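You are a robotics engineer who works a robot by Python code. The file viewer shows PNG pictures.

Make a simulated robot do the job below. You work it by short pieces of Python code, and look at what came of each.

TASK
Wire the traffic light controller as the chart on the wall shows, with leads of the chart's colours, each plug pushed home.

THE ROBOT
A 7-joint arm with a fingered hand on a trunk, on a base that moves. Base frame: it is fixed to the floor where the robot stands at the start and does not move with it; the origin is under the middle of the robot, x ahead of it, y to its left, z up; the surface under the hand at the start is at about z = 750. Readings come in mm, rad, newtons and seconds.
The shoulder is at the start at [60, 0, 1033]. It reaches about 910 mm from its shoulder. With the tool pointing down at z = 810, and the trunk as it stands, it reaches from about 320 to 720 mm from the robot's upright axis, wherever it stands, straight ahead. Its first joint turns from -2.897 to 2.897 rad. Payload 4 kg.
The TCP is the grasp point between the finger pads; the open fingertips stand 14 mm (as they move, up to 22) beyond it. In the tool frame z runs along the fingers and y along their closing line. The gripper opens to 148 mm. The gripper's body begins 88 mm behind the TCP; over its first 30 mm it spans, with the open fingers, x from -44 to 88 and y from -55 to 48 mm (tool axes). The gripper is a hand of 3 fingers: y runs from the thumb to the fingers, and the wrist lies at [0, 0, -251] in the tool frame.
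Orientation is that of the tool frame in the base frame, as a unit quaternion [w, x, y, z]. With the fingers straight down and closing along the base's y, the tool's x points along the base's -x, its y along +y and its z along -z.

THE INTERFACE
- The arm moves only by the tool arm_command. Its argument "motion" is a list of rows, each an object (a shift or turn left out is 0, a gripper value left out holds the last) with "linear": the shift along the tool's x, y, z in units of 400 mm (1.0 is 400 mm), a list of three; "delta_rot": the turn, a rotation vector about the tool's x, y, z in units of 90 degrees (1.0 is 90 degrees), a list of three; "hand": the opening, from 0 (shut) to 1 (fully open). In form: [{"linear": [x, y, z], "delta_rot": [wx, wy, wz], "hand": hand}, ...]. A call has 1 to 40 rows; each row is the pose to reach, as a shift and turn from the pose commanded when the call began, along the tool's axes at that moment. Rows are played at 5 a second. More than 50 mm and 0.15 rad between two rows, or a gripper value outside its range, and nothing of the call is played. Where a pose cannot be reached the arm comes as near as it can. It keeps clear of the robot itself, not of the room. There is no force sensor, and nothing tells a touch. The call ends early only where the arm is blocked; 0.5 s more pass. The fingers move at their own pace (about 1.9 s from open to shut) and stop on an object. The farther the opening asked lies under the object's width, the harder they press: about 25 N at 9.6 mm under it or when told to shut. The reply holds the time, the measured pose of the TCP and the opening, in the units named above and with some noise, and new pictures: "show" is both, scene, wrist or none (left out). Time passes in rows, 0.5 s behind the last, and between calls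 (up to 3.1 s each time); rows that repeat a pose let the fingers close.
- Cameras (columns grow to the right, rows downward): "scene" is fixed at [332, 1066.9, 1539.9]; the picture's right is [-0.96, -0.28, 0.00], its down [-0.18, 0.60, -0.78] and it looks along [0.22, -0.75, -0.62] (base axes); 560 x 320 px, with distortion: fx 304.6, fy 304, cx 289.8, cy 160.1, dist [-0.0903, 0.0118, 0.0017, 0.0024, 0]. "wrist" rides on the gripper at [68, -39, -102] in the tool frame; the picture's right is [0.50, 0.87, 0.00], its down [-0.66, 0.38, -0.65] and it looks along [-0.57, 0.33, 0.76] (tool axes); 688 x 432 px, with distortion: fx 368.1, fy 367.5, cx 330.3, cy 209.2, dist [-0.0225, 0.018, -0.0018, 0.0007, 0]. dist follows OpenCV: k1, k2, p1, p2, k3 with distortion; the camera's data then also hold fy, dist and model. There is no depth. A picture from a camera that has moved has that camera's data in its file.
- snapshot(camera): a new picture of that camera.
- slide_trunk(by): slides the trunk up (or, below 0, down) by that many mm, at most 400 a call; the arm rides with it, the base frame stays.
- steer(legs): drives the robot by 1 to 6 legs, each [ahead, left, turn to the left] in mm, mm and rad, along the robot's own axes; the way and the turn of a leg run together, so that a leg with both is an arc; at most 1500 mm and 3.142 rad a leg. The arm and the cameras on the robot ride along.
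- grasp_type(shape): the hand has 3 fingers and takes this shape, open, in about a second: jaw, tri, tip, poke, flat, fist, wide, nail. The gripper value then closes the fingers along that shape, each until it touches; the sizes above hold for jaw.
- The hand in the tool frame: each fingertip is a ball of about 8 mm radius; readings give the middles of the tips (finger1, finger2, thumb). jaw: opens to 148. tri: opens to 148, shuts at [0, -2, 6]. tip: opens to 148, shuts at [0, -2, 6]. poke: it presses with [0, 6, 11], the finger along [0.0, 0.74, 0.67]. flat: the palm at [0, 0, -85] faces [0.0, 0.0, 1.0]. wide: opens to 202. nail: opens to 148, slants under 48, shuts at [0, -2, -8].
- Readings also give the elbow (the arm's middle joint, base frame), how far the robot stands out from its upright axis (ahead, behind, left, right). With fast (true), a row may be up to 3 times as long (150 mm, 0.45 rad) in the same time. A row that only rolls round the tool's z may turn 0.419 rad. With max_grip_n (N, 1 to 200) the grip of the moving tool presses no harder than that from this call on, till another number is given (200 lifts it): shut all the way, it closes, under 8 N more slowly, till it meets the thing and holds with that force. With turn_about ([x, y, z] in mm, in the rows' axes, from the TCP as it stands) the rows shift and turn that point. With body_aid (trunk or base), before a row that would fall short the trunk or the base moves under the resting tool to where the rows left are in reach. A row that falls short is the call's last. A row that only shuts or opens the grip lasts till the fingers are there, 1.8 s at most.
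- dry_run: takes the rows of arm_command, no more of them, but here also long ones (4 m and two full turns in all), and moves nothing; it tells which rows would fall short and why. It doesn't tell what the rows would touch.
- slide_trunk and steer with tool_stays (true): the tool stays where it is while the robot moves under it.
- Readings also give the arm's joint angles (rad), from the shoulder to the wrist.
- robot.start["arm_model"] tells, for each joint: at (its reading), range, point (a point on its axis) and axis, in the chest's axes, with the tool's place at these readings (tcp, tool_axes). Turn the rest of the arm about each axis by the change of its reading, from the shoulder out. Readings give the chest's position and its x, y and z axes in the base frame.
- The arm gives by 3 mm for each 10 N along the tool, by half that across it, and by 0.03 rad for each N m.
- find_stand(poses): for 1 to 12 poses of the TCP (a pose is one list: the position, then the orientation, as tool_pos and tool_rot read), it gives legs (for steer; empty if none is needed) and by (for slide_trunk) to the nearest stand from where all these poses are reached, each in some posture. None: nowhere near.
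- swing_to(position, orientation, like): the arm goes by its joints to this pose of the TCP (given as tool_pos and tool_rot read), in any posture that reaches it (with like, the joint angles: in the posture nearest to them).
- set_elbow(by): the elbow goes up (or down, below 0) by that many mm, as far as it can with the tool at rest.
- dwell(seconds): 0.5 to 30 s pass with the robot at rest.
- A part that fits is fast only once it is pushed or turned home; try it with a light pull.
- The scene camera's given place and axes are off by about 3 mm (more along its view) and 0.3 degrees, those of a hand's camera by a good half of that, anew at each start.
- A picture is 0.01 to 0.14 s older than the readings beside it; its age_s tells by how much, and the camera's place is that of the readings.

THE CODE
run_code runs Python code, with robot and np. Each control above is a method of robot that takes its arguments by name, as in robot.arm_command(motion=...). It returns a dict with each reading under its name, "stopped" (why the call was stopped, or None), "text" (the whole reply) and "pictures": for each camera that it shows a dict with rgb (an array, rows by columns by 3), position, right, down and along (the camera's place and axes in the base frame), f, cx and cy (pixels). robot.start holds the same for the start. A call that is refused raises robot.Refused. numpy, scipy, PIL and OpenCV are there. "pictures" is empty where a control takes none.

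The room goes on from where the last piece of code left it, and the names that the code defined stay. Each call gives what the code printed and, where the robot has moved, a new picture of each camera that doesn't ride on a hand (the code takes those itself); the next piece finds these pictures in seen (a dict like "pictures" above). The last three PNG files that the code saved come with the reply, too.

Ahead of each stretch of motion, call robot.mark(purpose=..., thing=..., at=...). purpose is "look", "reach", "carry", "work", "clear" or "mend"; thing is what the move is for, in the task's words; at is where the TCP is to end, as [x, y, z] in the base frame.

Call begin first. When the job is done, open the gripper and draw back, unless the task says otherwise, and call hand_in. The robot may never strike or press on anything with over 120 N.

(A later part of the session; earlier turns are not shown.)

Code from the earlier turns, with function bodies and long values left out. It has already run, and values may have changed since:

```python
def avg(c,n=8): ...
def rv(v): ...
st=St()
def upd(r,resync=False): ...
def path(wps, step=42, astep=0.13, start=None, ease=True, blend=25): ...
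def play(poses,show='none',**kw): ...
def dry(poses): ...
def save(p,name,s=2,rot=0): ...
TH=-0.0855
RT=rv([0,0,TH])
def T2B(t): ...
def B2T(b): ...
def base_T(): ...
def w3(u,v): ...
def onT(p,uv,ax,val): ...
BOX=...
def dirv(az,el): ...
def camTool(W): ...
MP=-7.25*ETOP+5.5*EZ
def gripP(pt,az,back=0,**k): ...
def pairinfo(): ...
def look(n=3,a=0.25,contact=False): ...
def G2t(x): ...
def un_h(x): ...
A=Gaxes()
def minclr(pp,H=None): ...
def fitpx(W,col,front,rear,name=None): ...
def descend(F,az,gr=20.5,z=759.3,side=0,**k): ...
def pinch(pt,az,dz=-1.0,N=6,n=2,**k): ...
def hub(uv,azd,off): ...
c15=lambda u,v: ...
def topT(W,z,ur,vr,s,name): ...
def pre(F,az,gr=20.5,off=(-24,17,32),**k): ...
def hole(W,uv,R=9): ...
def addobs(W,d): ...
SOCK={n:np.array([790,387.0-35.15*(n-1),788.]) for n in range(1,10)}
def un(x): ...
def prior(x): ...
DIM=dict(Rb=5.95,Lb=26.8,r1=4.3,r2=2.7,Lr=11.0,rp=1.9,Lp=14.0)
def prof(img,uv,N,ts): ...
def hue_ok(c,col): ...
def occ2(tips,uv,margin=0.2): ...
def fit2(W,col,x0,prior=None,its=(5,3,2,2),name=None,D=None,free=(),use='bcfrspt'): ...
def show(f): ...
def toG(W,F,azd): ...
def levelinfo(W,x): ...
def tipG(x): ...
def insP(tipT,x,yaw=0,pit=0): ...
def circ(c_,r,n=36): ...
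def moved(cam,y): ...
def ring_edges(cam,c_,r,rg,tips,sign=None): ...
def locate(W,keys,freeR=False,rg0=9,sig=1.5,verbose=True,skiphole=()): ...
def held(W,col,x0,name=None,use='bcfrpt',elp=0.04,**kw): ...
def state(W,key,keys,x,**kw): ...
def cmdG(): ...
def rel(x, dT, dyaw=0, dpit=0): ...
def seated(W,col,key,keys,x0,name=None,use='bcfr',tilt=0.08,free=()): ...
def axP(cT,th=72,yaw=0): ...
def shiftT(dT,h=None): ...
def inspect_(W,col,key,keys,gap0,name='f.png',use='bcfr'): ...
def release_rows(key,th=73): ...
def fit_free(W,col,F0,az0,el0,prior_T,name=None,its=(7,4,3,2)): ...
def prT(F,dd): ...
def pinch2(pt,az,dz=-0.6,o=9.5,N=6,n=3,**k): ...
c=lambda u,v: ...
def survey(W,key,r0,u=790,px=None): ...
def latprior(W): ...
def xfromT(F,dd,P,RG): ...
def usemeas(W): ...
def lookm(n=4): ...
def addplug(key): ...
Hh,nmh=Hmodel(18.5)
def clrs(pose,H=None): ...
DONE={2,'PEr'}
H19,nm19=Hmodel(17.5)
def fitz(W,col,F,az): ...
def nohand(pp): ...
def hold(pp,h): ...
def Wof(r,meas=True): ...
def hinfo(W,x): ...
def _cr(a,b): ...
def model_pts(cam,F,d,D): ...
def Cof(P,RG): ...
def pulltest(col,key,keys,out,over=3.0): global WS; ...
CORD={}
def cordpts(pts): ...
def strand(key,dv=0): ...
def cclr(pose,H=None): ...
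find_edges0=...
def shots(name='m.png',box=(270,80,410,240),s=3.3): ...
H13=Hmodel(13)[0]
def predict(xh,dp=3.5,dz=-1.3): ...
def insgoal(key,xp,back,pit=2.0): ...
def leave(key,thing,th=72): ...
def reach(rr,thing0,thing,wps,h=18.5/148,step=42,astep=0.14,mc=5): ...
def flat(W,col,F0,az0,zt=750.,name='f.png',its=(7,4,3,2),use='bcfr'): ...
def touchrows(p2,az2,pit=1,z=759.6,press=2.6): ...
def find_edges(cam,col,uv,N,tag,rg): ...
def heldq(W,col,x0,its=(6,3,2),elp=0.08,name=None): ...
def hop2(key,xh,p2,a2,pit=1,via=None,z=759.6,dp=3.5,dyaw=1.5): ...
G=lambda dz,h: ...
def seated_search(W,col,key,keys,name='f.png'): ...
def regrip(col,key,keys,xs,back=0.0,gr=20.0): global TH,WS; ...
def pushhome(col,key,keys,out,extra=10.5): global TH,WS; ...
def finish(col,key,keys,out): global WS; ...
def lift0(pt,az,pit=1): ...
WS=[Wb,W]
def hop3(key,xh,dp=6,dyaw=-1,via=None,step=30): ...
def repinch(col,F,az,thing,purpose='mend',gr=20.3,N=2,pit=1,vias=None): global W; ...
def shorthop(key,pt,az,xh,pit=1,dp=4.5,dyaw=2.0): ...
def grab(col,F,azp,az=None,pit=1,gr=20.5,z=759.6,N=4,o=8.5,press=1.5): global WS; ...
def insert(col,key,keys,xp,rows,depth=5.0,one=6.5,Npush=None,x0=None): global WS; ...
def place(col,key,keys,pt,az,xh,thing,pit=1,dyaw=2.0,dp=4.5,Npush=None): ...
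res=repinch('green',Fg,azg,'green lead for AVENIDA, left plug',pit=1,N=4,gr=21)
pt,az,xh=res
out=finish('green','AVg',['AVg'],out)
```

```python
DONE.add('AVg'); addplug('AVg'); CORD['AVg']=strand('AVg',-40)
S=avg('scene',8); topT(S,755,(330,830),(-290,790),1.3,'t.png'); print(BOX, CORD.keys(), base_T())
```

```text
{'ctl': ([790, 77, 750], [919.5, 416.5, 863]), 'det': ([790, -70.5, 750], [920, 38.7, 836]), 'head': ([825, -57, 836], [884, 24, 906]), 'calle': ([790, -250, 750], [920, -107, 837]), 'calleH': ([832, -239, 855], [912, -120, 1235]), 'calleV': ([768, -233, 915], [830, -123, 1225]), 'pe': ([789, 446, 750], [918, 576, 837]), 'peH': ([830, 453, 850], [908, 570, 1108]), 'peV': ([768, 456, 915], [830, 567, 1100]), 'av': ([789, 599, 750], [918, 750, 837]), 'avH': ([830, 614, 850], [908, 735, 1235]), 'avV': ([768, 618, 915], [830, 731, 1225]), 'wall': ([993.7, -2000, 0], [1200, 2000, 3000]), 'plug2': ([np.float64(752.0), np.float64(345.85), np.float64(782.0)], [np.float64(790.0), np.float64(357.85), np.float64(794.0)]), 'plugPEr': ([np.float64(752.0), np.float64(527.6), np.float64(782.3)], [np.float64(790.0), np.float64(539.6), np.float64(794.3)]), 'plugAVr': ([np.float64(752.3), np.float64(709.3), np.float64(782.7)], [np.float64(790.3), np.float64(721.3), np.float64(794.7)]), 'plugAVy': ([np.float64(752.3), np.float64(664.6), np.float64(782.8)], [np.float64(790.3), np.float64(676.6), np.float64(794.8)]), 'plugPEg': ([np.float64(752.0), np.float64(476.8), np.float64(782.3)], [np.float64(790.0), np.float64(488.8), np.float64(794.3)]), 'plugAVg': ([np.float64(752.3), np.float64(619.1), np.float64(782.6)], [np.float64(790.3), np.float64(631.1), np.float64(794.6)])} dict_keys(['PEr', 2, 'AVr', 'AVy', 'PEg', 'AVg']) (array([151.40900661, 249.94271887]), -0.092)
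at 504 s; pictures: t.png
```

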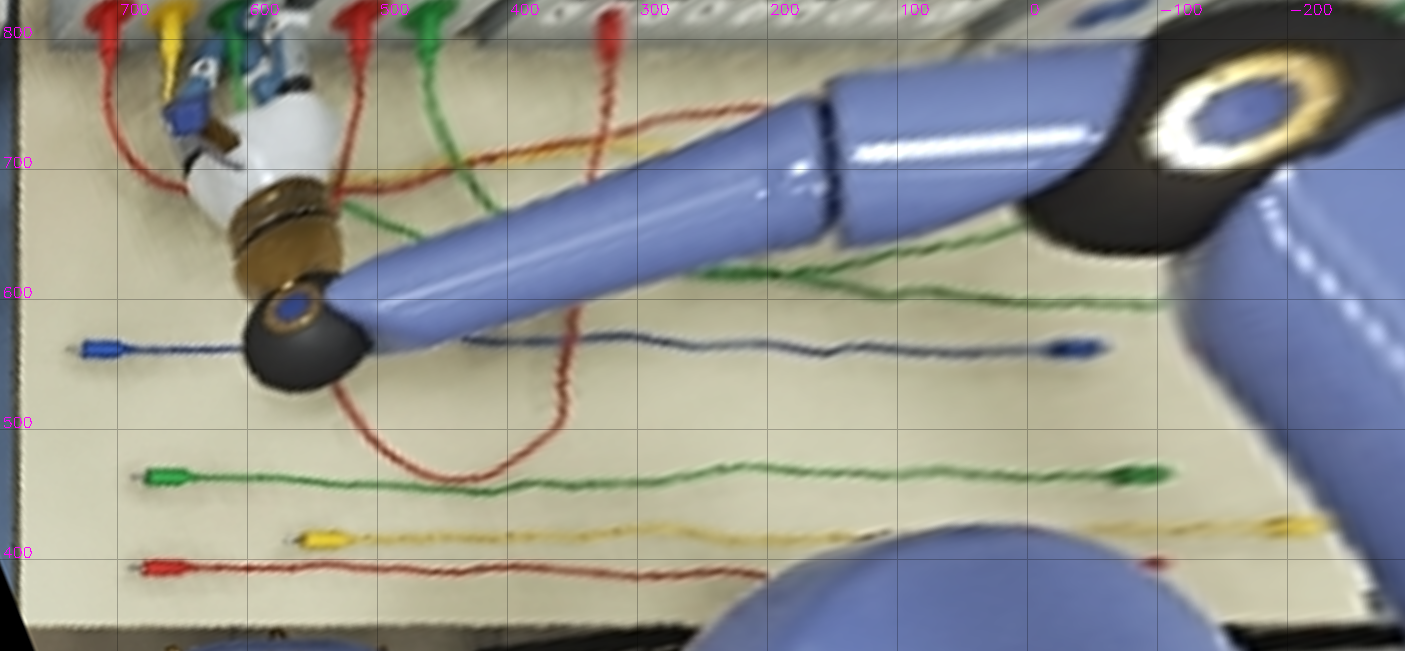

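```python
HEAD=float(np.arctan2(RT[1,0],RT[0,0])); print(HEAD)
def go_base(u,v,**kw):
    b=st.r['robot x, y, heading']; d=T2B([u,v,0])-[b[0],b[1],0]; d=rv([0,0,-b[2]])@d
    r=robot.steer(legs=[[float(d[0]),float(d[1]),float(HEAD-b[2])]],**kw); upd(r,True); return r
rr=release_rows('AVg',TH)
F0=np.array([677,-70,756.]); az0=-76
wps=[gripP([700,590,845],-3,pitch=2),gripP([670,300,850],-35),gripP([660,20,815],-72),pre(F0,az0,off=(-10,14,24))]
pp=hold(path(wps,start=rr[-1][:2],step=45,astep=0.14,blend=15),18.5/148)
print(len(pp),minclr(pp,H19),[cclr(q) for q in pp if cclr(q)]); print(dry(rr+pp))
```

```text
-0.0855
18 21.5 []
every row is in reach
fingertips at the last pose, as now bent (base frame): [[678.0, -107.0, 800.0], [671.0, -97.0, 785.0], [688.0, -95.0, 784.0]]
at 504 s; pictures: scene
```

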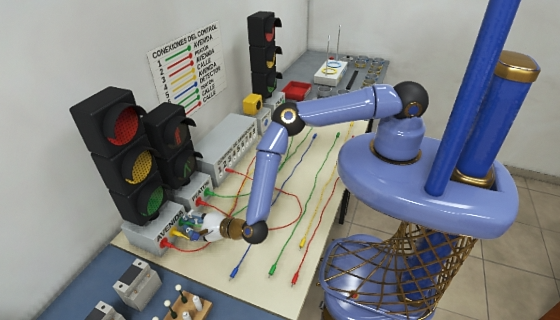

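```python
W=reach(rr,'green plug in AVENIDA green','green lead, free plug (for terminal 1)',wps,step=45)
S=avg('scene',8); topT(S,755,(330,830),(-290,790),1.3,'t.png')
```

```text
18 clr 21.5 [] every row is in reach

t 509.7 pos [678.8, -93.0, 790.3] err [ 1.3  1.7 -1.8] rerr [-0.     0.004 -0.004] w 18.6 tips [[15.5, 8.1, 6.0], [-15.3, 8.9, 6.4], [0.0, -17.0, 6.1]] q [0.763, 1.384, 0.707, 1.738, 0.904, -1.443, 0.48] base [171.9, 236.1, -0.092]
[ 1.3  0.8 -0.9]
at 510 s; pictures: scene, w.png, t.png
```

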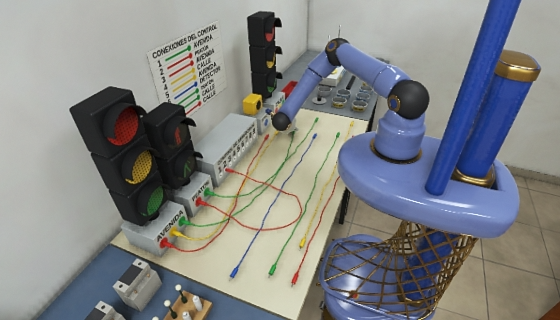

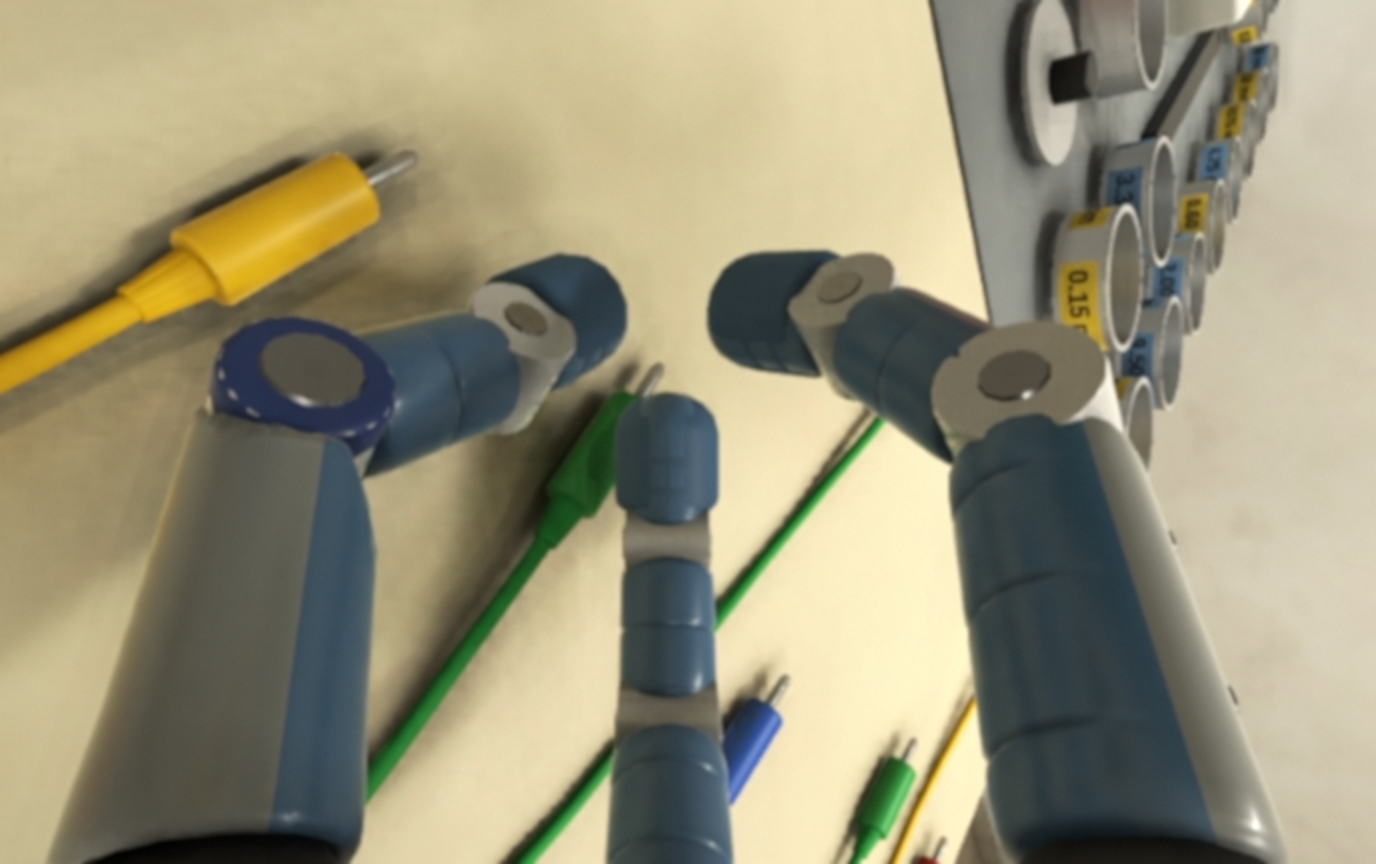

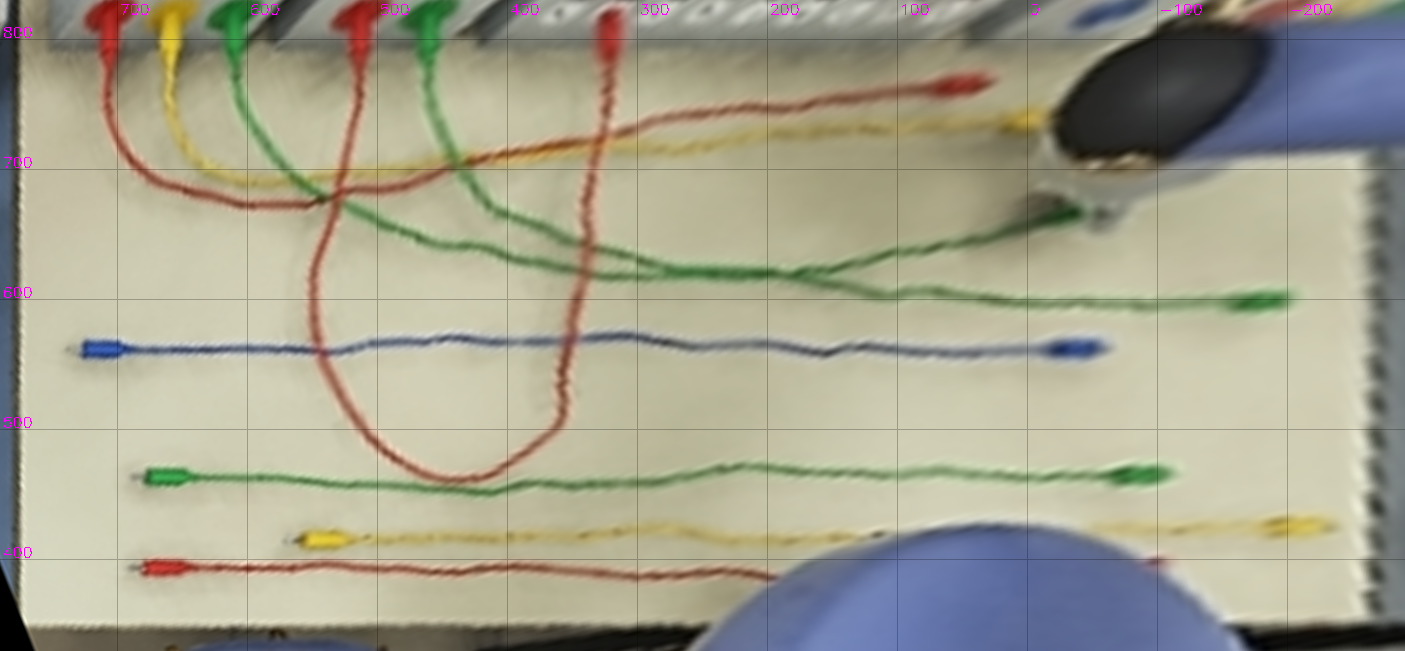

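```python
Fy,azy=fitpx(W,'yellow',(358,187),(196,268)); Fy,azy,ok=flat(W,'yellow',Fy,azy,name='f2.png')
F,az=fitpx(W,'green',(633,400),(568,497)); F,az,ok=flat(W,'green',F,az)
for nm_,a,b in [('blue',(762,712),(735,780)),('GC',(900,768),(870,825))]:
    print(nm_,onT(W,[w3(*a),w3(*b)],2,756).round(1))
```

```text
yellow [730.2 -20.  756. ] -88.1 init [730.1 -21.1 756. ] -89.3 rms 0.6 43
yellow F [730.2 -19.5 756.9] az -88.1 rms 0.51 [28, 10, 13, 6, 0, 0, 0]
green [662.3 -54.1 756. ] -75.5 init [663.8 -55.2 756. ] -75.8 rms 0.16 25
green F [662.7 -54.  756. ] az -75.0 rms 0.46 [19, 10, 7, 6, 0, 0, 0]
blue [[555.3 -49.8 756. ]
 [548.5 -30.7 756. ]]
GC [[458.6 -98.7 756. ]
 [460.3 -72.1 756. ]]
at 510 s; pictures: f2.png, f.png
```

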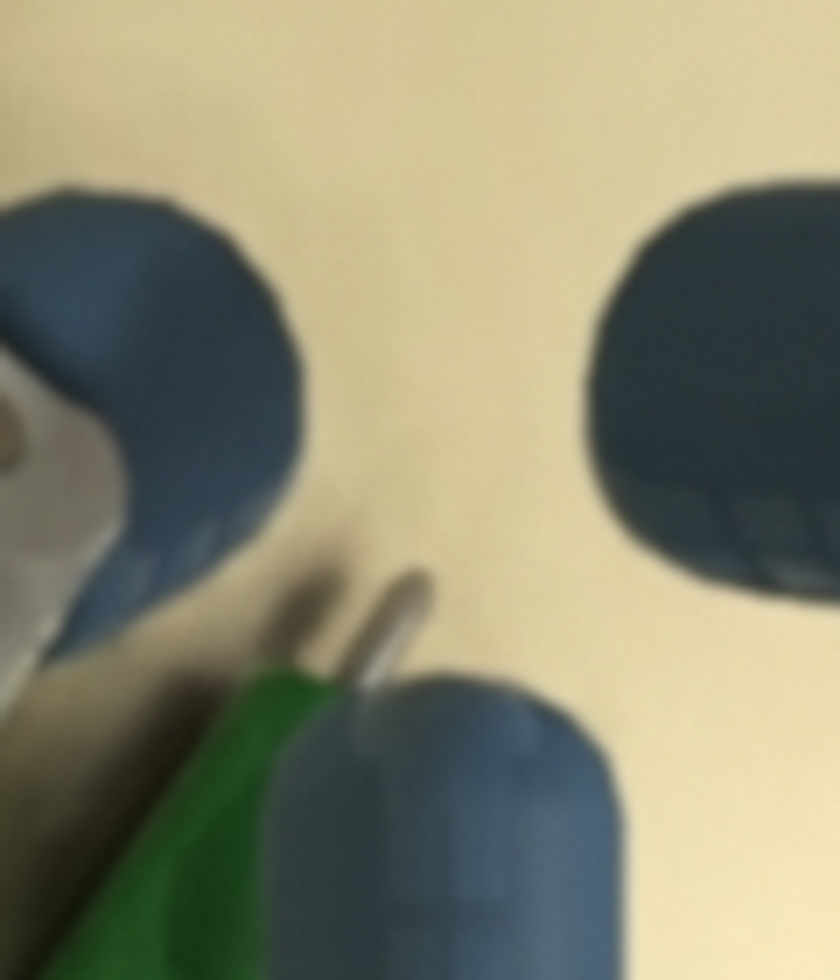

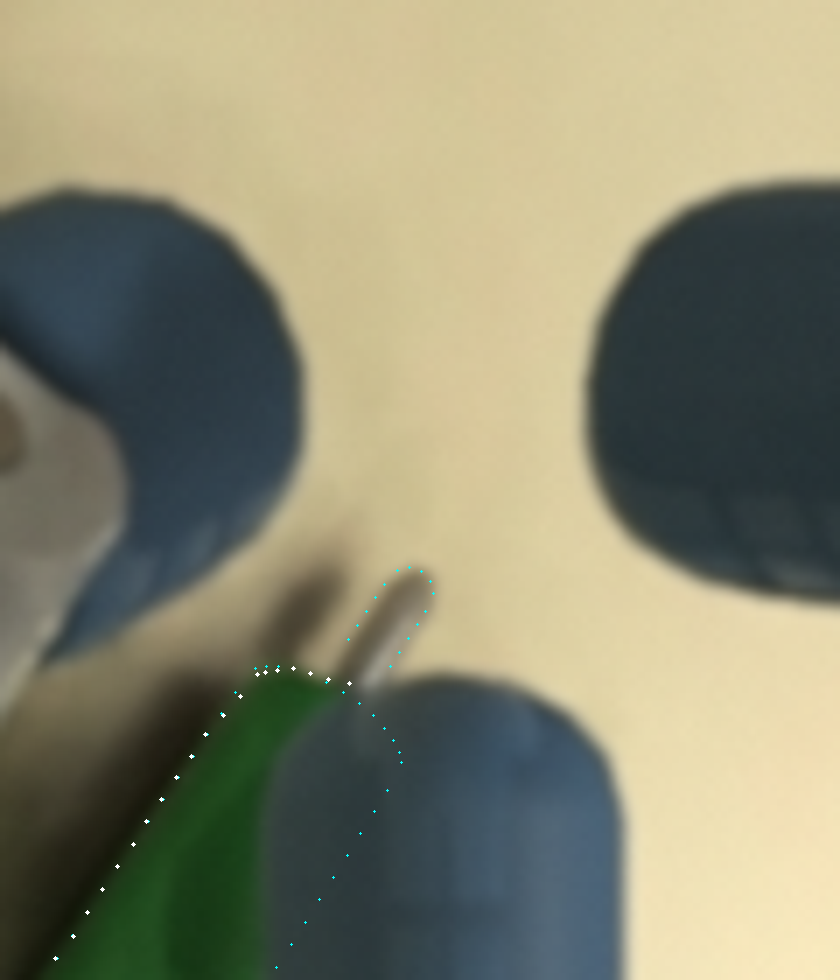

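```python
CORD[2]=cordpts([[752,351.8,788],[735,350,785],[713,345,775],[695,342,767],[677,340,760],[640,338,755]])
CORD['PEg']=cordpts([[752,483,788],[740,484,786],[711,470,778],[684,438,765],[670,412,756]])
for v,a in [(395,0),(400,-5),(405,-10),(408,-5),(412,0),(415,5),(410,-15)]:
    q=gripP([752,v,759.6],a,pitch=1); print(v,a,cclr(q,H13),clrs(q,H13))
xh0=np.array([21,-1,-3,0,0.])
for key in (1,3):
    q=insgoal(key,xh0,7,pit=1); print(key,cclr(q,H13),clrs(q,H13))
    for g in (31,20):
        q=axP(SOCK[key]-[g,0,2],73,0); print(' ax',g,cclr(q,H19),clrs(q,H19),clrs(q,H13))
d=dirv(np.radians(az),0); pt=F-20.5*d; pt[2]=759.6
def carry_rows(pt,az,vias,end,aend,pit=1,step=48,astep=0.148,zl=768):
    r0=lift0(pt,az,pit); e=np.array([end[0],end[1],763.5])
    pp=path([gripP(v[:3],v[3],pitch=pit) for v in vias]+[gripP(e,aend,pitch=pit)],start=r0[-1],step=step,astep=astep,blend=20,ease=False)
    return nohand(r0+pp+[gripP([end[0],end[1],760.3],aend,pitch=pit)])
vias=[(676,-12,770,-60),(684,110,772,-25),(650,250,774,5),(628,360,776,15),(655,420,775,5),(730,411,769,-5)]
rows=carry_rows(pt,az,vias,(751,408),-5); print(len(rows),minclr(rows,H13),[(i,cclr(q,H13)) for i,q in enumerate(rows) if cclr(q,H13)]); print(dry([gripP(pt,az,pitch=1)]+rows))
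```

```text
395 0 {2: (0.4, 'f2'), 'PEg': (5.5, 'th')} {}
400 -5 {2: (10.1, 'f2'), 'PEg': (0.9, 'th')} {}
405 -10 {'PEg': (-3.3, 'th')} {}
408 -5 {'PEg': (-4.0, 'th')} {}
412 0 {'PEg': (-4.9, 'th')} {}
415 5 {'PEg': (-6.4, 'th')} {}
410 -15 {'PEg': (-6.9, 'th')} {}
1 {2: (7.8, 'f2')} {'plug2': (9.1, 'f2')}
 ax 31 {2: (-8.1, 'f2'), 'PEg': (11.3, 'th')} {'plug2': (2.3, 'f2')} {'plug2': (4.0, 'f2')}
 ax 20 {2: (-12.6, 'f2')} {'ctl': (6.4, 'f1'), 'plug2': (-2.2, 'f2')} {'ctl': (7.7, 'f1'), 'plug2': (-1.5, 'f2')}
3 {2: (4.0, 'th')} {'plug2': (8.1, 'th')}
 ax 31 {2: (-7.7, 'th')} {'plug2': (3.3, 'th')} {'plug2': (5.0, 'th')}
 ax 20 {2: (-6.2, 'th')} {'ctl': (6.4, 'f1'), 'plug2': (-1.2, 'th')} {'ctl': (7.7, 'f1'), 'plug2': (-0.5, 'th')}
19 19.1 [(15, {'PEg': (10.1, 'f2')}), (16, {'PEg': (-0.4, 'th')}), (17, {'PEg': (-2.3, 'th')}), (18, {'PEg': (-3.8, 'th')})]
every row is in reach
fingertips at the last pose, as now bent (base frame): [[796.0, 341.0, 780.0], [780.0, 328.0, 759.0], [785.0, 357.0, 759.0]]
at 510 s; pictures: scene
```

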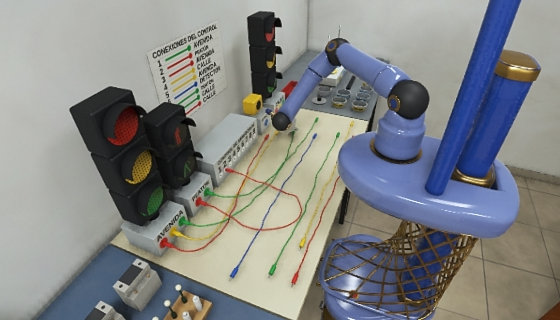

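```python
robot.mark(purpose='reach',thing='green lead, free plug (for terminal 1)',at=gripP(pt,az,pitch=1)[0].round(0).tolist())
pt,xh,ok=grab('green',F,az,gr=20.0,N=2.5); save(WS[0],'w.png',2); print(ok)
```

```text
down 511.0 w 18.7 sep 30.1 top [14.2, 0.7, 20.2] f2 [-0.1, -15.4, -1.8] th [-0.2, 14.7, -1.4]
shut 512.2 w 12.1 sep 23.2 top [9.1, 0.1, 14.5] f2 [1.3, -11.2, 0.8] th [1.3, 11.9, -0.3] [0.6 1.6 1.6]
F [19.51 -0.48 -2.69] az,el [ 0.8 -1.4] [] sd [0.43 0.34 0.49] [0.4 0.5] rms 0.51 [6, 10, 7, 3, 0, 8, 5] {'b': 0.02, 'c': -0.63, 'f': 0.12, 'r': 0.21, 'p': 0.11, 't': 0.05}
   axis at pair [ 1.3 -0.7 -2.2] h 2.5
True
at 512 s; pictures: scene, f.png, w.png
```

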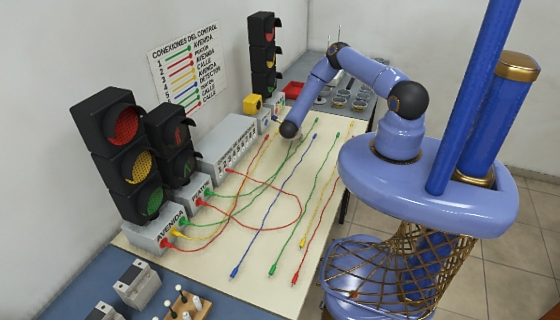

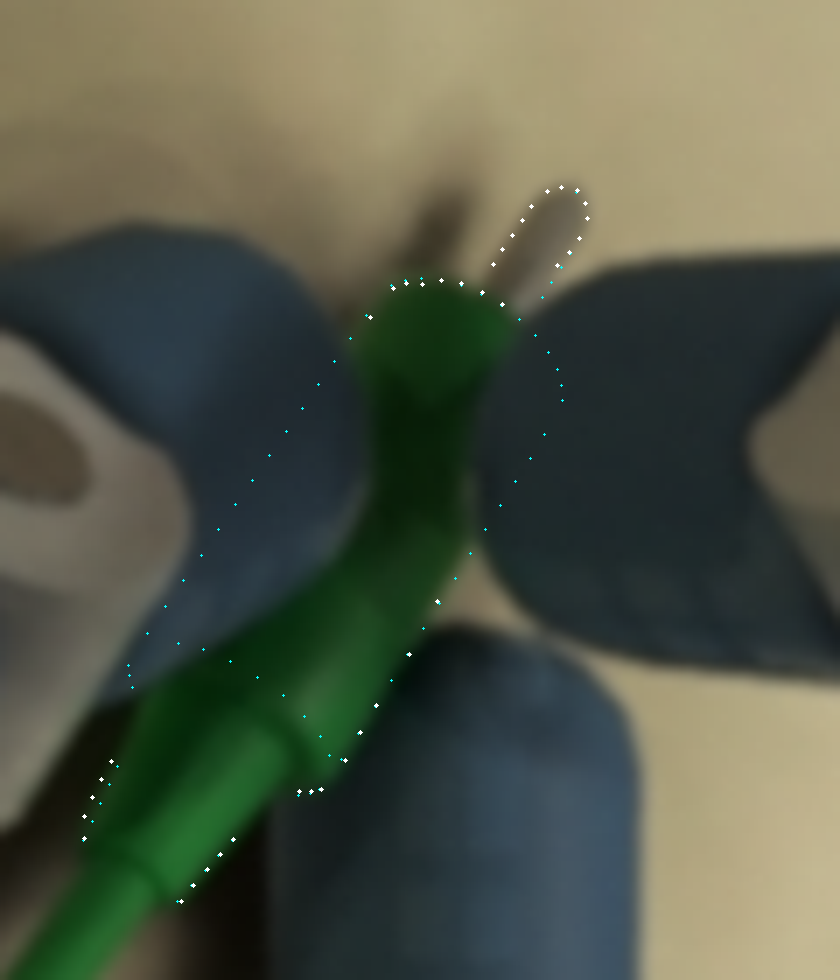

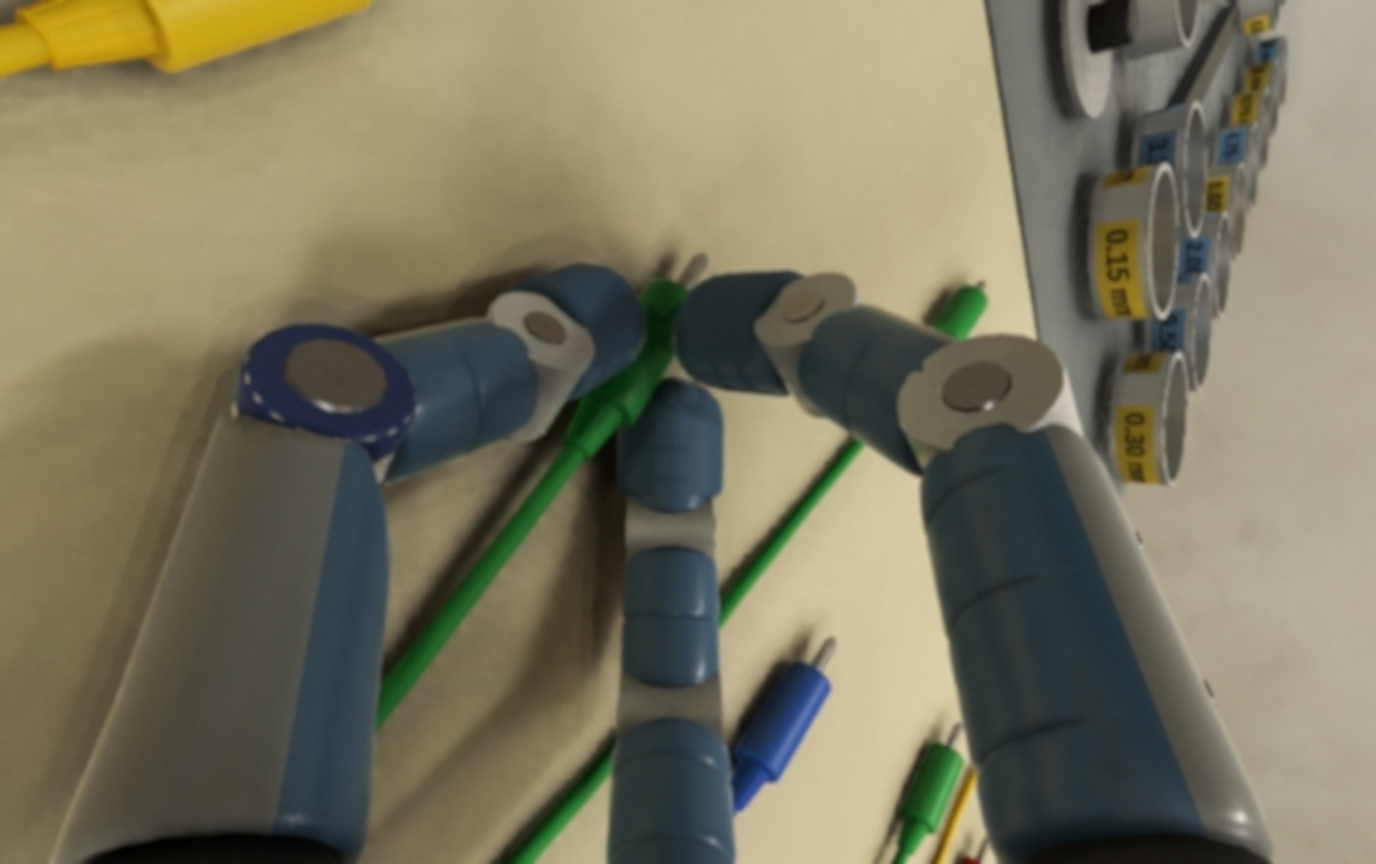

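```python
vias=[(674,-26,770,-58),(688,20,772,-42),(686,135,773,-17),(652,255,775,5),(630,355,777,14),(660,408,776,6),(728,400,769,-2)]
rows=carry_rows(pt,az,vias,(750,397),-2); print(len(rows),minclr(rows,H13),[(i,cclr(q,H13)) for i,q in enumerate(rows) if cclr(q,H13)]); t=dry(rows); print(t[:22])
if t.startswith('every'):
    robot.mark(purpose='carry',thing='green lead, plug to terminal 1',at=rows[-1][0].round(0).tolist())
    r=play(rows,show='wrist'); W=Wof(r); WS=[W]; print(r['time_s'],pairinfo(),W['res'].round(1)); save(W,'w.png',2)
    xh2,ok=heldq(W,'green',xh,its=(8,4,2),name='f.png'); hinfo(W,xh2); print(ok)
```

```text
18 20.1 [(15, {'PEg': (4.4, 'th')}), (16, {2: (5.2, 'f2'), 'PEg': (4.8, 'th')}), (17, {2: (4.7, 'f2'), 'PEg': (3.2, 'th')})]
every row is in reach

516.1 w 12.0 sep 22.7 top [8.8, -0.2, 14.2] f2 [-0.2, -12.4, 1.6] th [0.0, 10.3, 0.6] [-0.3  0.9  0.5]
F [20.81  1.15 -4.36] az,el [9.3 2.5] [] sd [0.28 0.23 0.33] [0.5 0.7] rms 0.43 [8, 10, 9, 3, 0, 10, 4] {'b': -0.09, 'c': 0.12, 'f': 0.17, 'r': 0.07, 'p': -0.39, 't': -0.11}
   axis at pair [-0.1 -2.3 -5.3] h 6.4
True
at 516 s; pictures: scene, w.png, f.png
```

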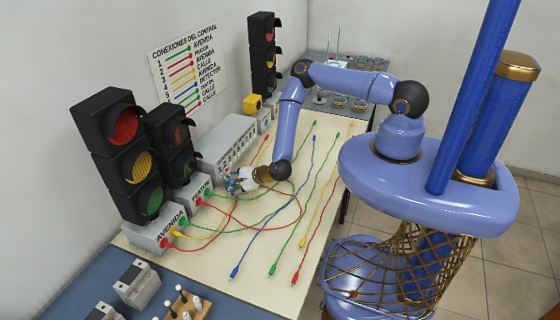

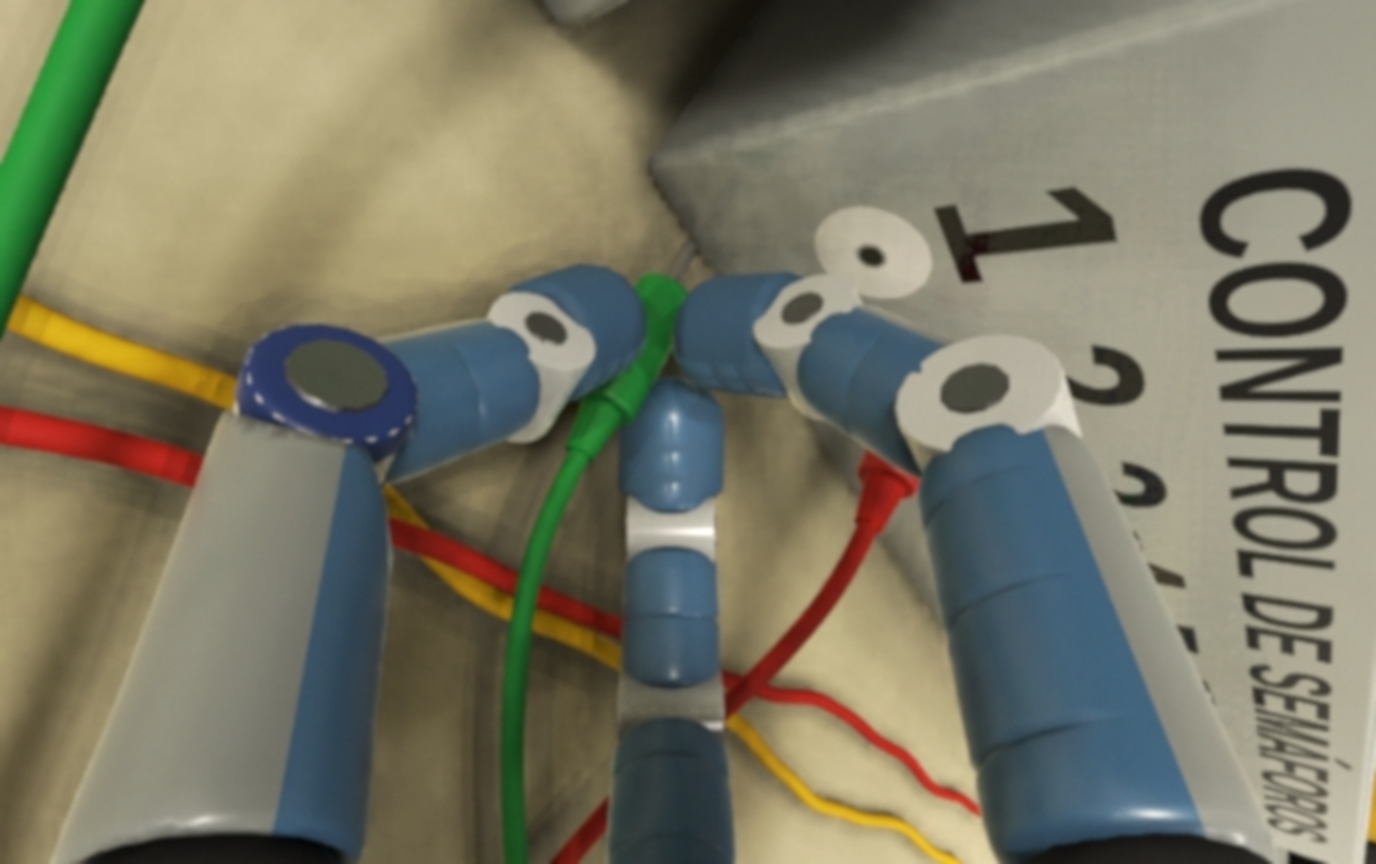

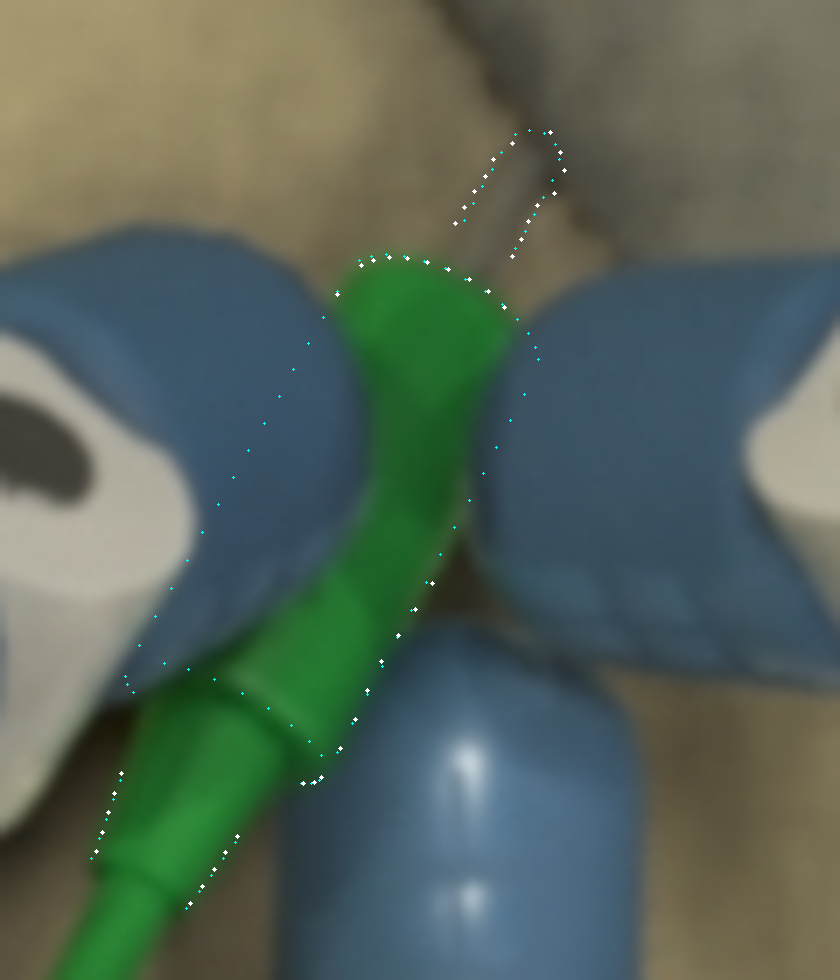

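```python
def loosen(col,xh,daz,thing,z=761.5,pit=1,h=18.5):
    global W
    P,RG=cmdG(); a0=np.degrees(np.arctan2(RG[1,0],RG[0,0])); F0=P+RG@xh[:3]; azp=a0+np.degrees(xh[3])
    c_=F0-20.5*dirv(np.radians(azp),0); c_[2]=z
    n=max(2,int(np.ceil(abs(daz)/8.4))); rows=[gripP(P+(c_-P)*(i+1)/n,a0+daz*(i+1)/n,pitch=pit)+(h/148,) for i in range(n)]
    robot.mark(purpose='reach',thing=thing,at=rows[-1][0].round(0).tolist())
    play(rows,max_grip_n=200); W=look(2); save(W,'w.png',2); print(st.r['time_s'],pairinfo(),W['res'].round(1))
    p,R=W['tcp']; RG=RT.T@R@A; P=B2T(p+R@MP); cm=camTool(W); best=None
    for da in range(-12,37,4):
        for dl in (-4,-2,0,2,4):
            a=azp+da; d=dirv(np.radians(a),0); Fc=c_+20.5*d+dl*np.array([-d[1],d[0],0]); Fc[2]=756; x=toG(W,Fc,a)
            uv,N,tag=model_pts(cm,G2t(x[:3]),A@dirv(x[3],x[4]),DIM); m=np.isin(tag,list('bcfr'))&~occ2(W['tips'],uv)
            e=find_edges0(cm,col,uv[m],N[m],tag[m],3); sc=np.nansum(np.exp(-e**2/4))
            if best is None or sc>best[0]: best=(sc,Fc,a)
    print('start',round(best[0],1),best[1].round(1),round(best[2],1),'hand',round(a0+daz,1))
    return flat(W,col,best[1],best[2],its=(5,3,2))
F,az,ok=loosen('green',xh2,14,'green lead, plug below terminal 1')
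```

```text
517.1 w 19.5 sep 29.8 top [13.5, 0.0, 20.0] f2 [-0.4, -14.1, -1.2] th [-1.3, 15.6, -1.9] [-0.5  0.2 -0.5]
start 41.0 [768.5 405.  756. ] 35.3 hand 12.0
green F [768.9 405.  756. ] az 34.8 rms 0.31 [17, 10, 13, 5, 0, 0, 0]
at 517 s; pictures: scene, w.png, f.png
```

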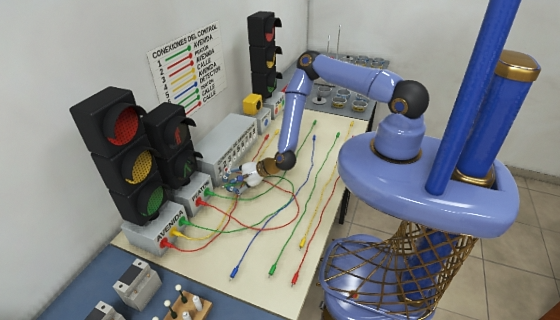

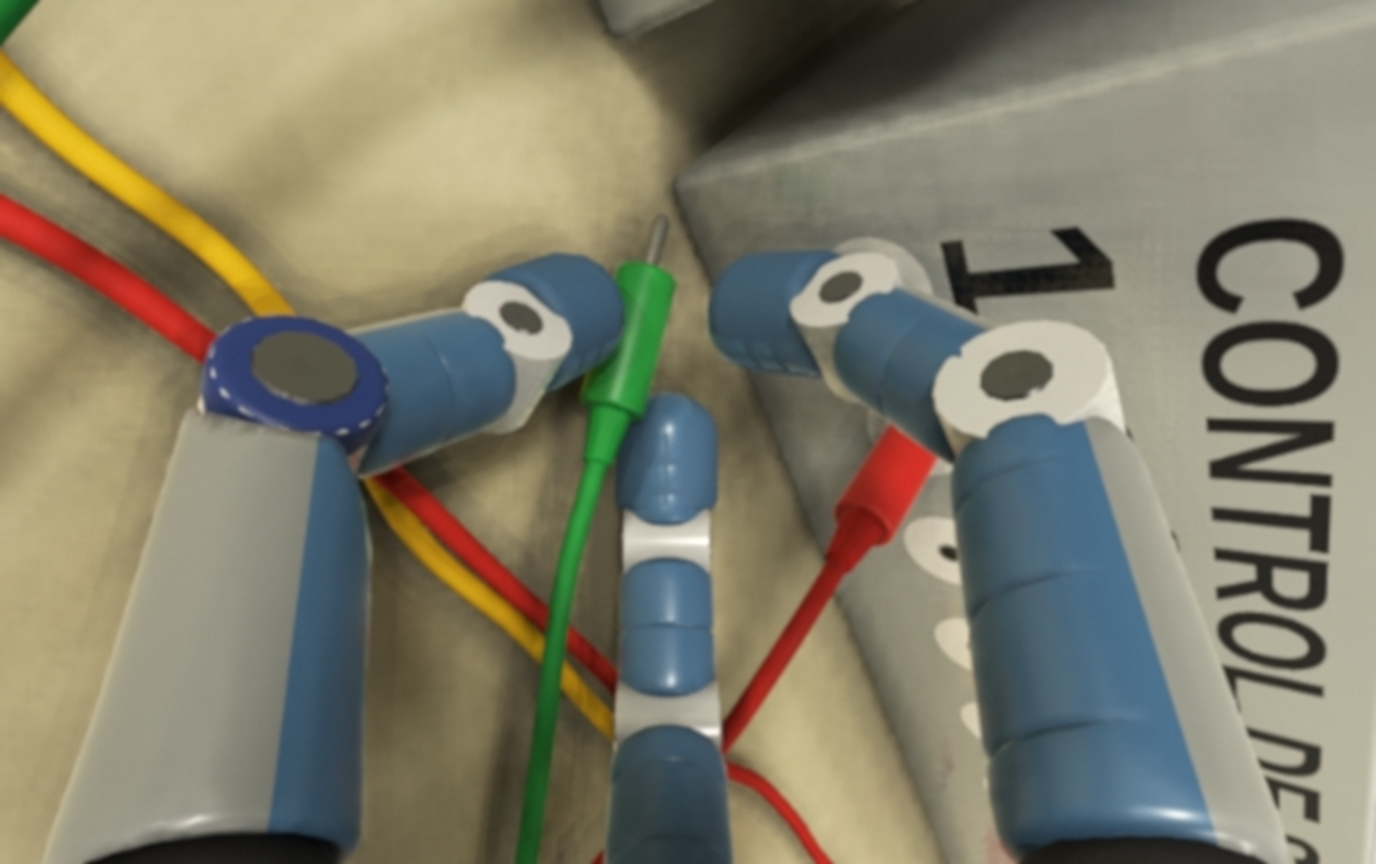

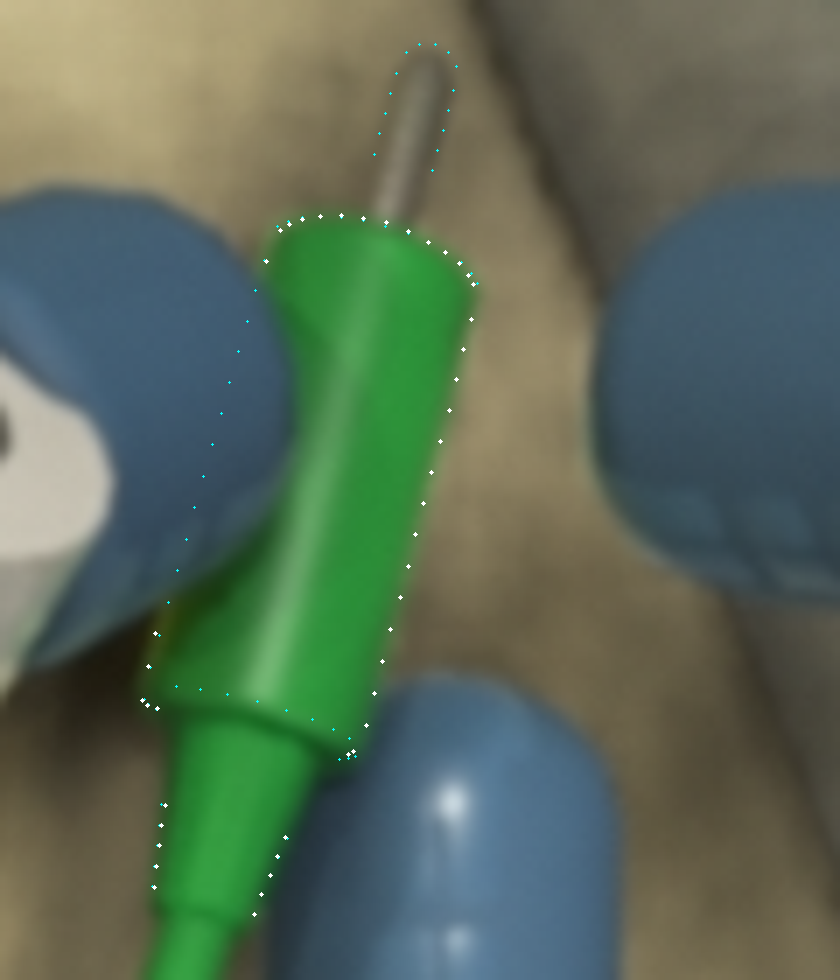

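```python
d=dirv(np.radians(az),0); pt=F-20.5*d; pt[2]=759.6
for a in (12,20,26,30,35):
    q=gripP(pt,a,pitch=1); print(a,cclr(q,H13),clrs(q,H13),cclr(q,H19),clrs(q,H19))
    X=B2T(q[0]+H13[:,:3]@q[1].T); m=nmh=='f2'; print(np.c_[X[m],H13[m,3]][::2].round(0).tolist())
```

```text
12 {2: (-9.6, 'f2'), 'PEg': (9.6, 'th')} {'plug2': (14.6, 'f2')} {2: (-9.2, 'f2'), 'PEg': (6.8, 'th')} {'plug2': (15.0, 'f2')}
[[676.0, 346.0, 802.0, 13.0], [691.0, 346.0, 790.0, 12.0], [706.0, 347.0, 779.0, 11.0], [714.0, 347.0, 773.0, 11.0], [724.0, 355.0, 769.0, 10.0], [734.0, 362.0, 766.0, 10.0], [738.0, 366.0, 764.0, 9.0], [745.0, 373.0, 763.0, 9.0], [752.0, 379.0, 761.0, 9.0]]
20 {2: (-7.8, 'f2'), 'PEg': (11.4, 'th')} {'plug2': (11.7, 'f2')} {2: (-6.1, 'f2'), 'PEg': (8.5, 'th')} {'plug2': (12.4, 'f2')}
[[684.0, 336.0, 802.0, 13.0], [698.0, 338.0, 790.0, 12.0], [713.0, 341.0, 779.0, 11.0], [721.0, 342.0, 773.0, 11.0], [729.0, 351.0, 769.0, 10.0], [738.0, 360.0, 766.0, 10.0], [742.0, 365.0, 764.0, 9.0], [748.0, 372.0, 763.0, 9.0], [754.0, 379.0, 761.0, 9.0]]
26 {2: (-4.0, 'f2')} {'plug2': (9.5, 'f2')} {2: (-1.9, 'f2'), 'PEg': (10.5, 'th')} {'plug2': (10.4, 'f2')}
[[690.0, 329.0, 802.0, 13.0], [704.0, 333.0, 790.0, 12.0], [719.0, 337.0, 779.0, 11.0], [726.0, 339.0, 773.0, 11.0], [734.0, 349.0, 769.0, 10.0], [742.0, 359.0, 766.0, 10.0], [745.0, 364.0, 764.0, 9.0], [750.0, 372.0, 763.0, 9.0], [755.0, 380.0, 761.0, 9.0]]
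30 {2: (-1.1, 'f2')} {'plug2': (8.2, 'f2')} {2: (1.2, 'f2')} {'plug2': (9.1, 'f2')}
[[694.0, 325.0, 802.0, 13.0], [709.0, 330.0, 790.0, 12.0], [723.0, 335.0, 779.0, 11.0], [730.0, 337.0, 773.0, 11.0], [737.0, 348.0, 769.0, 10.0], [744.0, 358.0, 766.0, 10.0], [747.0, 363.0, 764.0, 9.0], [752.0, 372.0, 763.0, 9.0], [756.0, 380.0, 761.0, 9.0]]
35 {2: (2.4, 'f2')} {'plug2': (6.3, 'f2')} {2: (4.7, 'f2')} {'plug2': (7.0, 'f2')}
[[701.0, 320.0, 802.0, 13.0], [715.0, 326.0, 790.0, 12.0], [728.0, 332.0, 779.0, 11.0], [735.0, 335.0, 773.0, 11.0], [741.0, 347.0, 769.0, 10.0], [747.0, 358.0, 766.0, 10.0], [750.0, 363.0, 764.0, 9.0], [754.0, 372.0, 763.0, 9.0], [757.0, 380.0, 761.0, 9.0]]
at 517 s; pictures: none, as the robot has not moved
```

```python
def grab2(col,F,azp,az=None,pit=1,gr=20.5,z=759.6,N=4,o=8.5,press=1.5,lat=0.0):
    global WS
    az=azp if az is None else az
    d=dirv(np.radians(azp),0); pt=np.array(F,float)-gr*d+lat*np.array([-d[1],d[0],0]); pt[2]=z; G=lambda dz:gripP(pt+[0,0,dz],az,pitch=pit)
    play(nohand(path([G(0.9)],step=5,astep=0.12,ease=False))); print('down',st.r['time_s'],pairinfo())
    r=play([G(0.1)+(o/148,),G(-0.7)+(o/148,),G(-press)+(o/148,),G(-press)+(o/148,)],max_grip_n=N,show='wrist'); W=Wof(r); WS=[W]; print('shut',r['time_s'],pairinfo(),W['res'].round(1))
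    xh,ok=heldq(W,col,toG(W,np.r_[pt[:2],756]+gr*dirv(np.radians((azp*2+az)/3),0),(azp*2+az)/3),name='f.png',elp=0.02,its=(8,4,2)); hinfo(W,xh); save(W,'w.png',2); return pt,az,xh
res=grab2('green',F,az,az=24,gr=20.5)
```

```text
down 518.1 w 18.9 sep 29.2 top [13.5, 0.0, 20.0] f2 [-0.4, -14.1, -1.2] th [-0.8, 15.1, -1.5]
shut 519.4 w 15.4 sep 23.9 top [8.5, 1.1, 14.7] f2 [0.1, -12.3, 0.9] th [-0.8, 11.6, 0.8] [-0.6 -0.2  0.5]
F [20.93  2.08 -4.22] az,el [13.7 -2.6] [] sd [0.51 0.36 0.57] [0.5 0.6] rms 0.57 [7, 10, 10, 3, 0, 7, 5] {'b': -0.05, 'c': 0.24, 'f': 0.09, 'r': -0.1, 'p': -0.43, 't': -0.06}
   axis at pair [-0.3 -3.1 -3.2] h 4.1
at 520 s; pictures: scene, f.png, w.png
```

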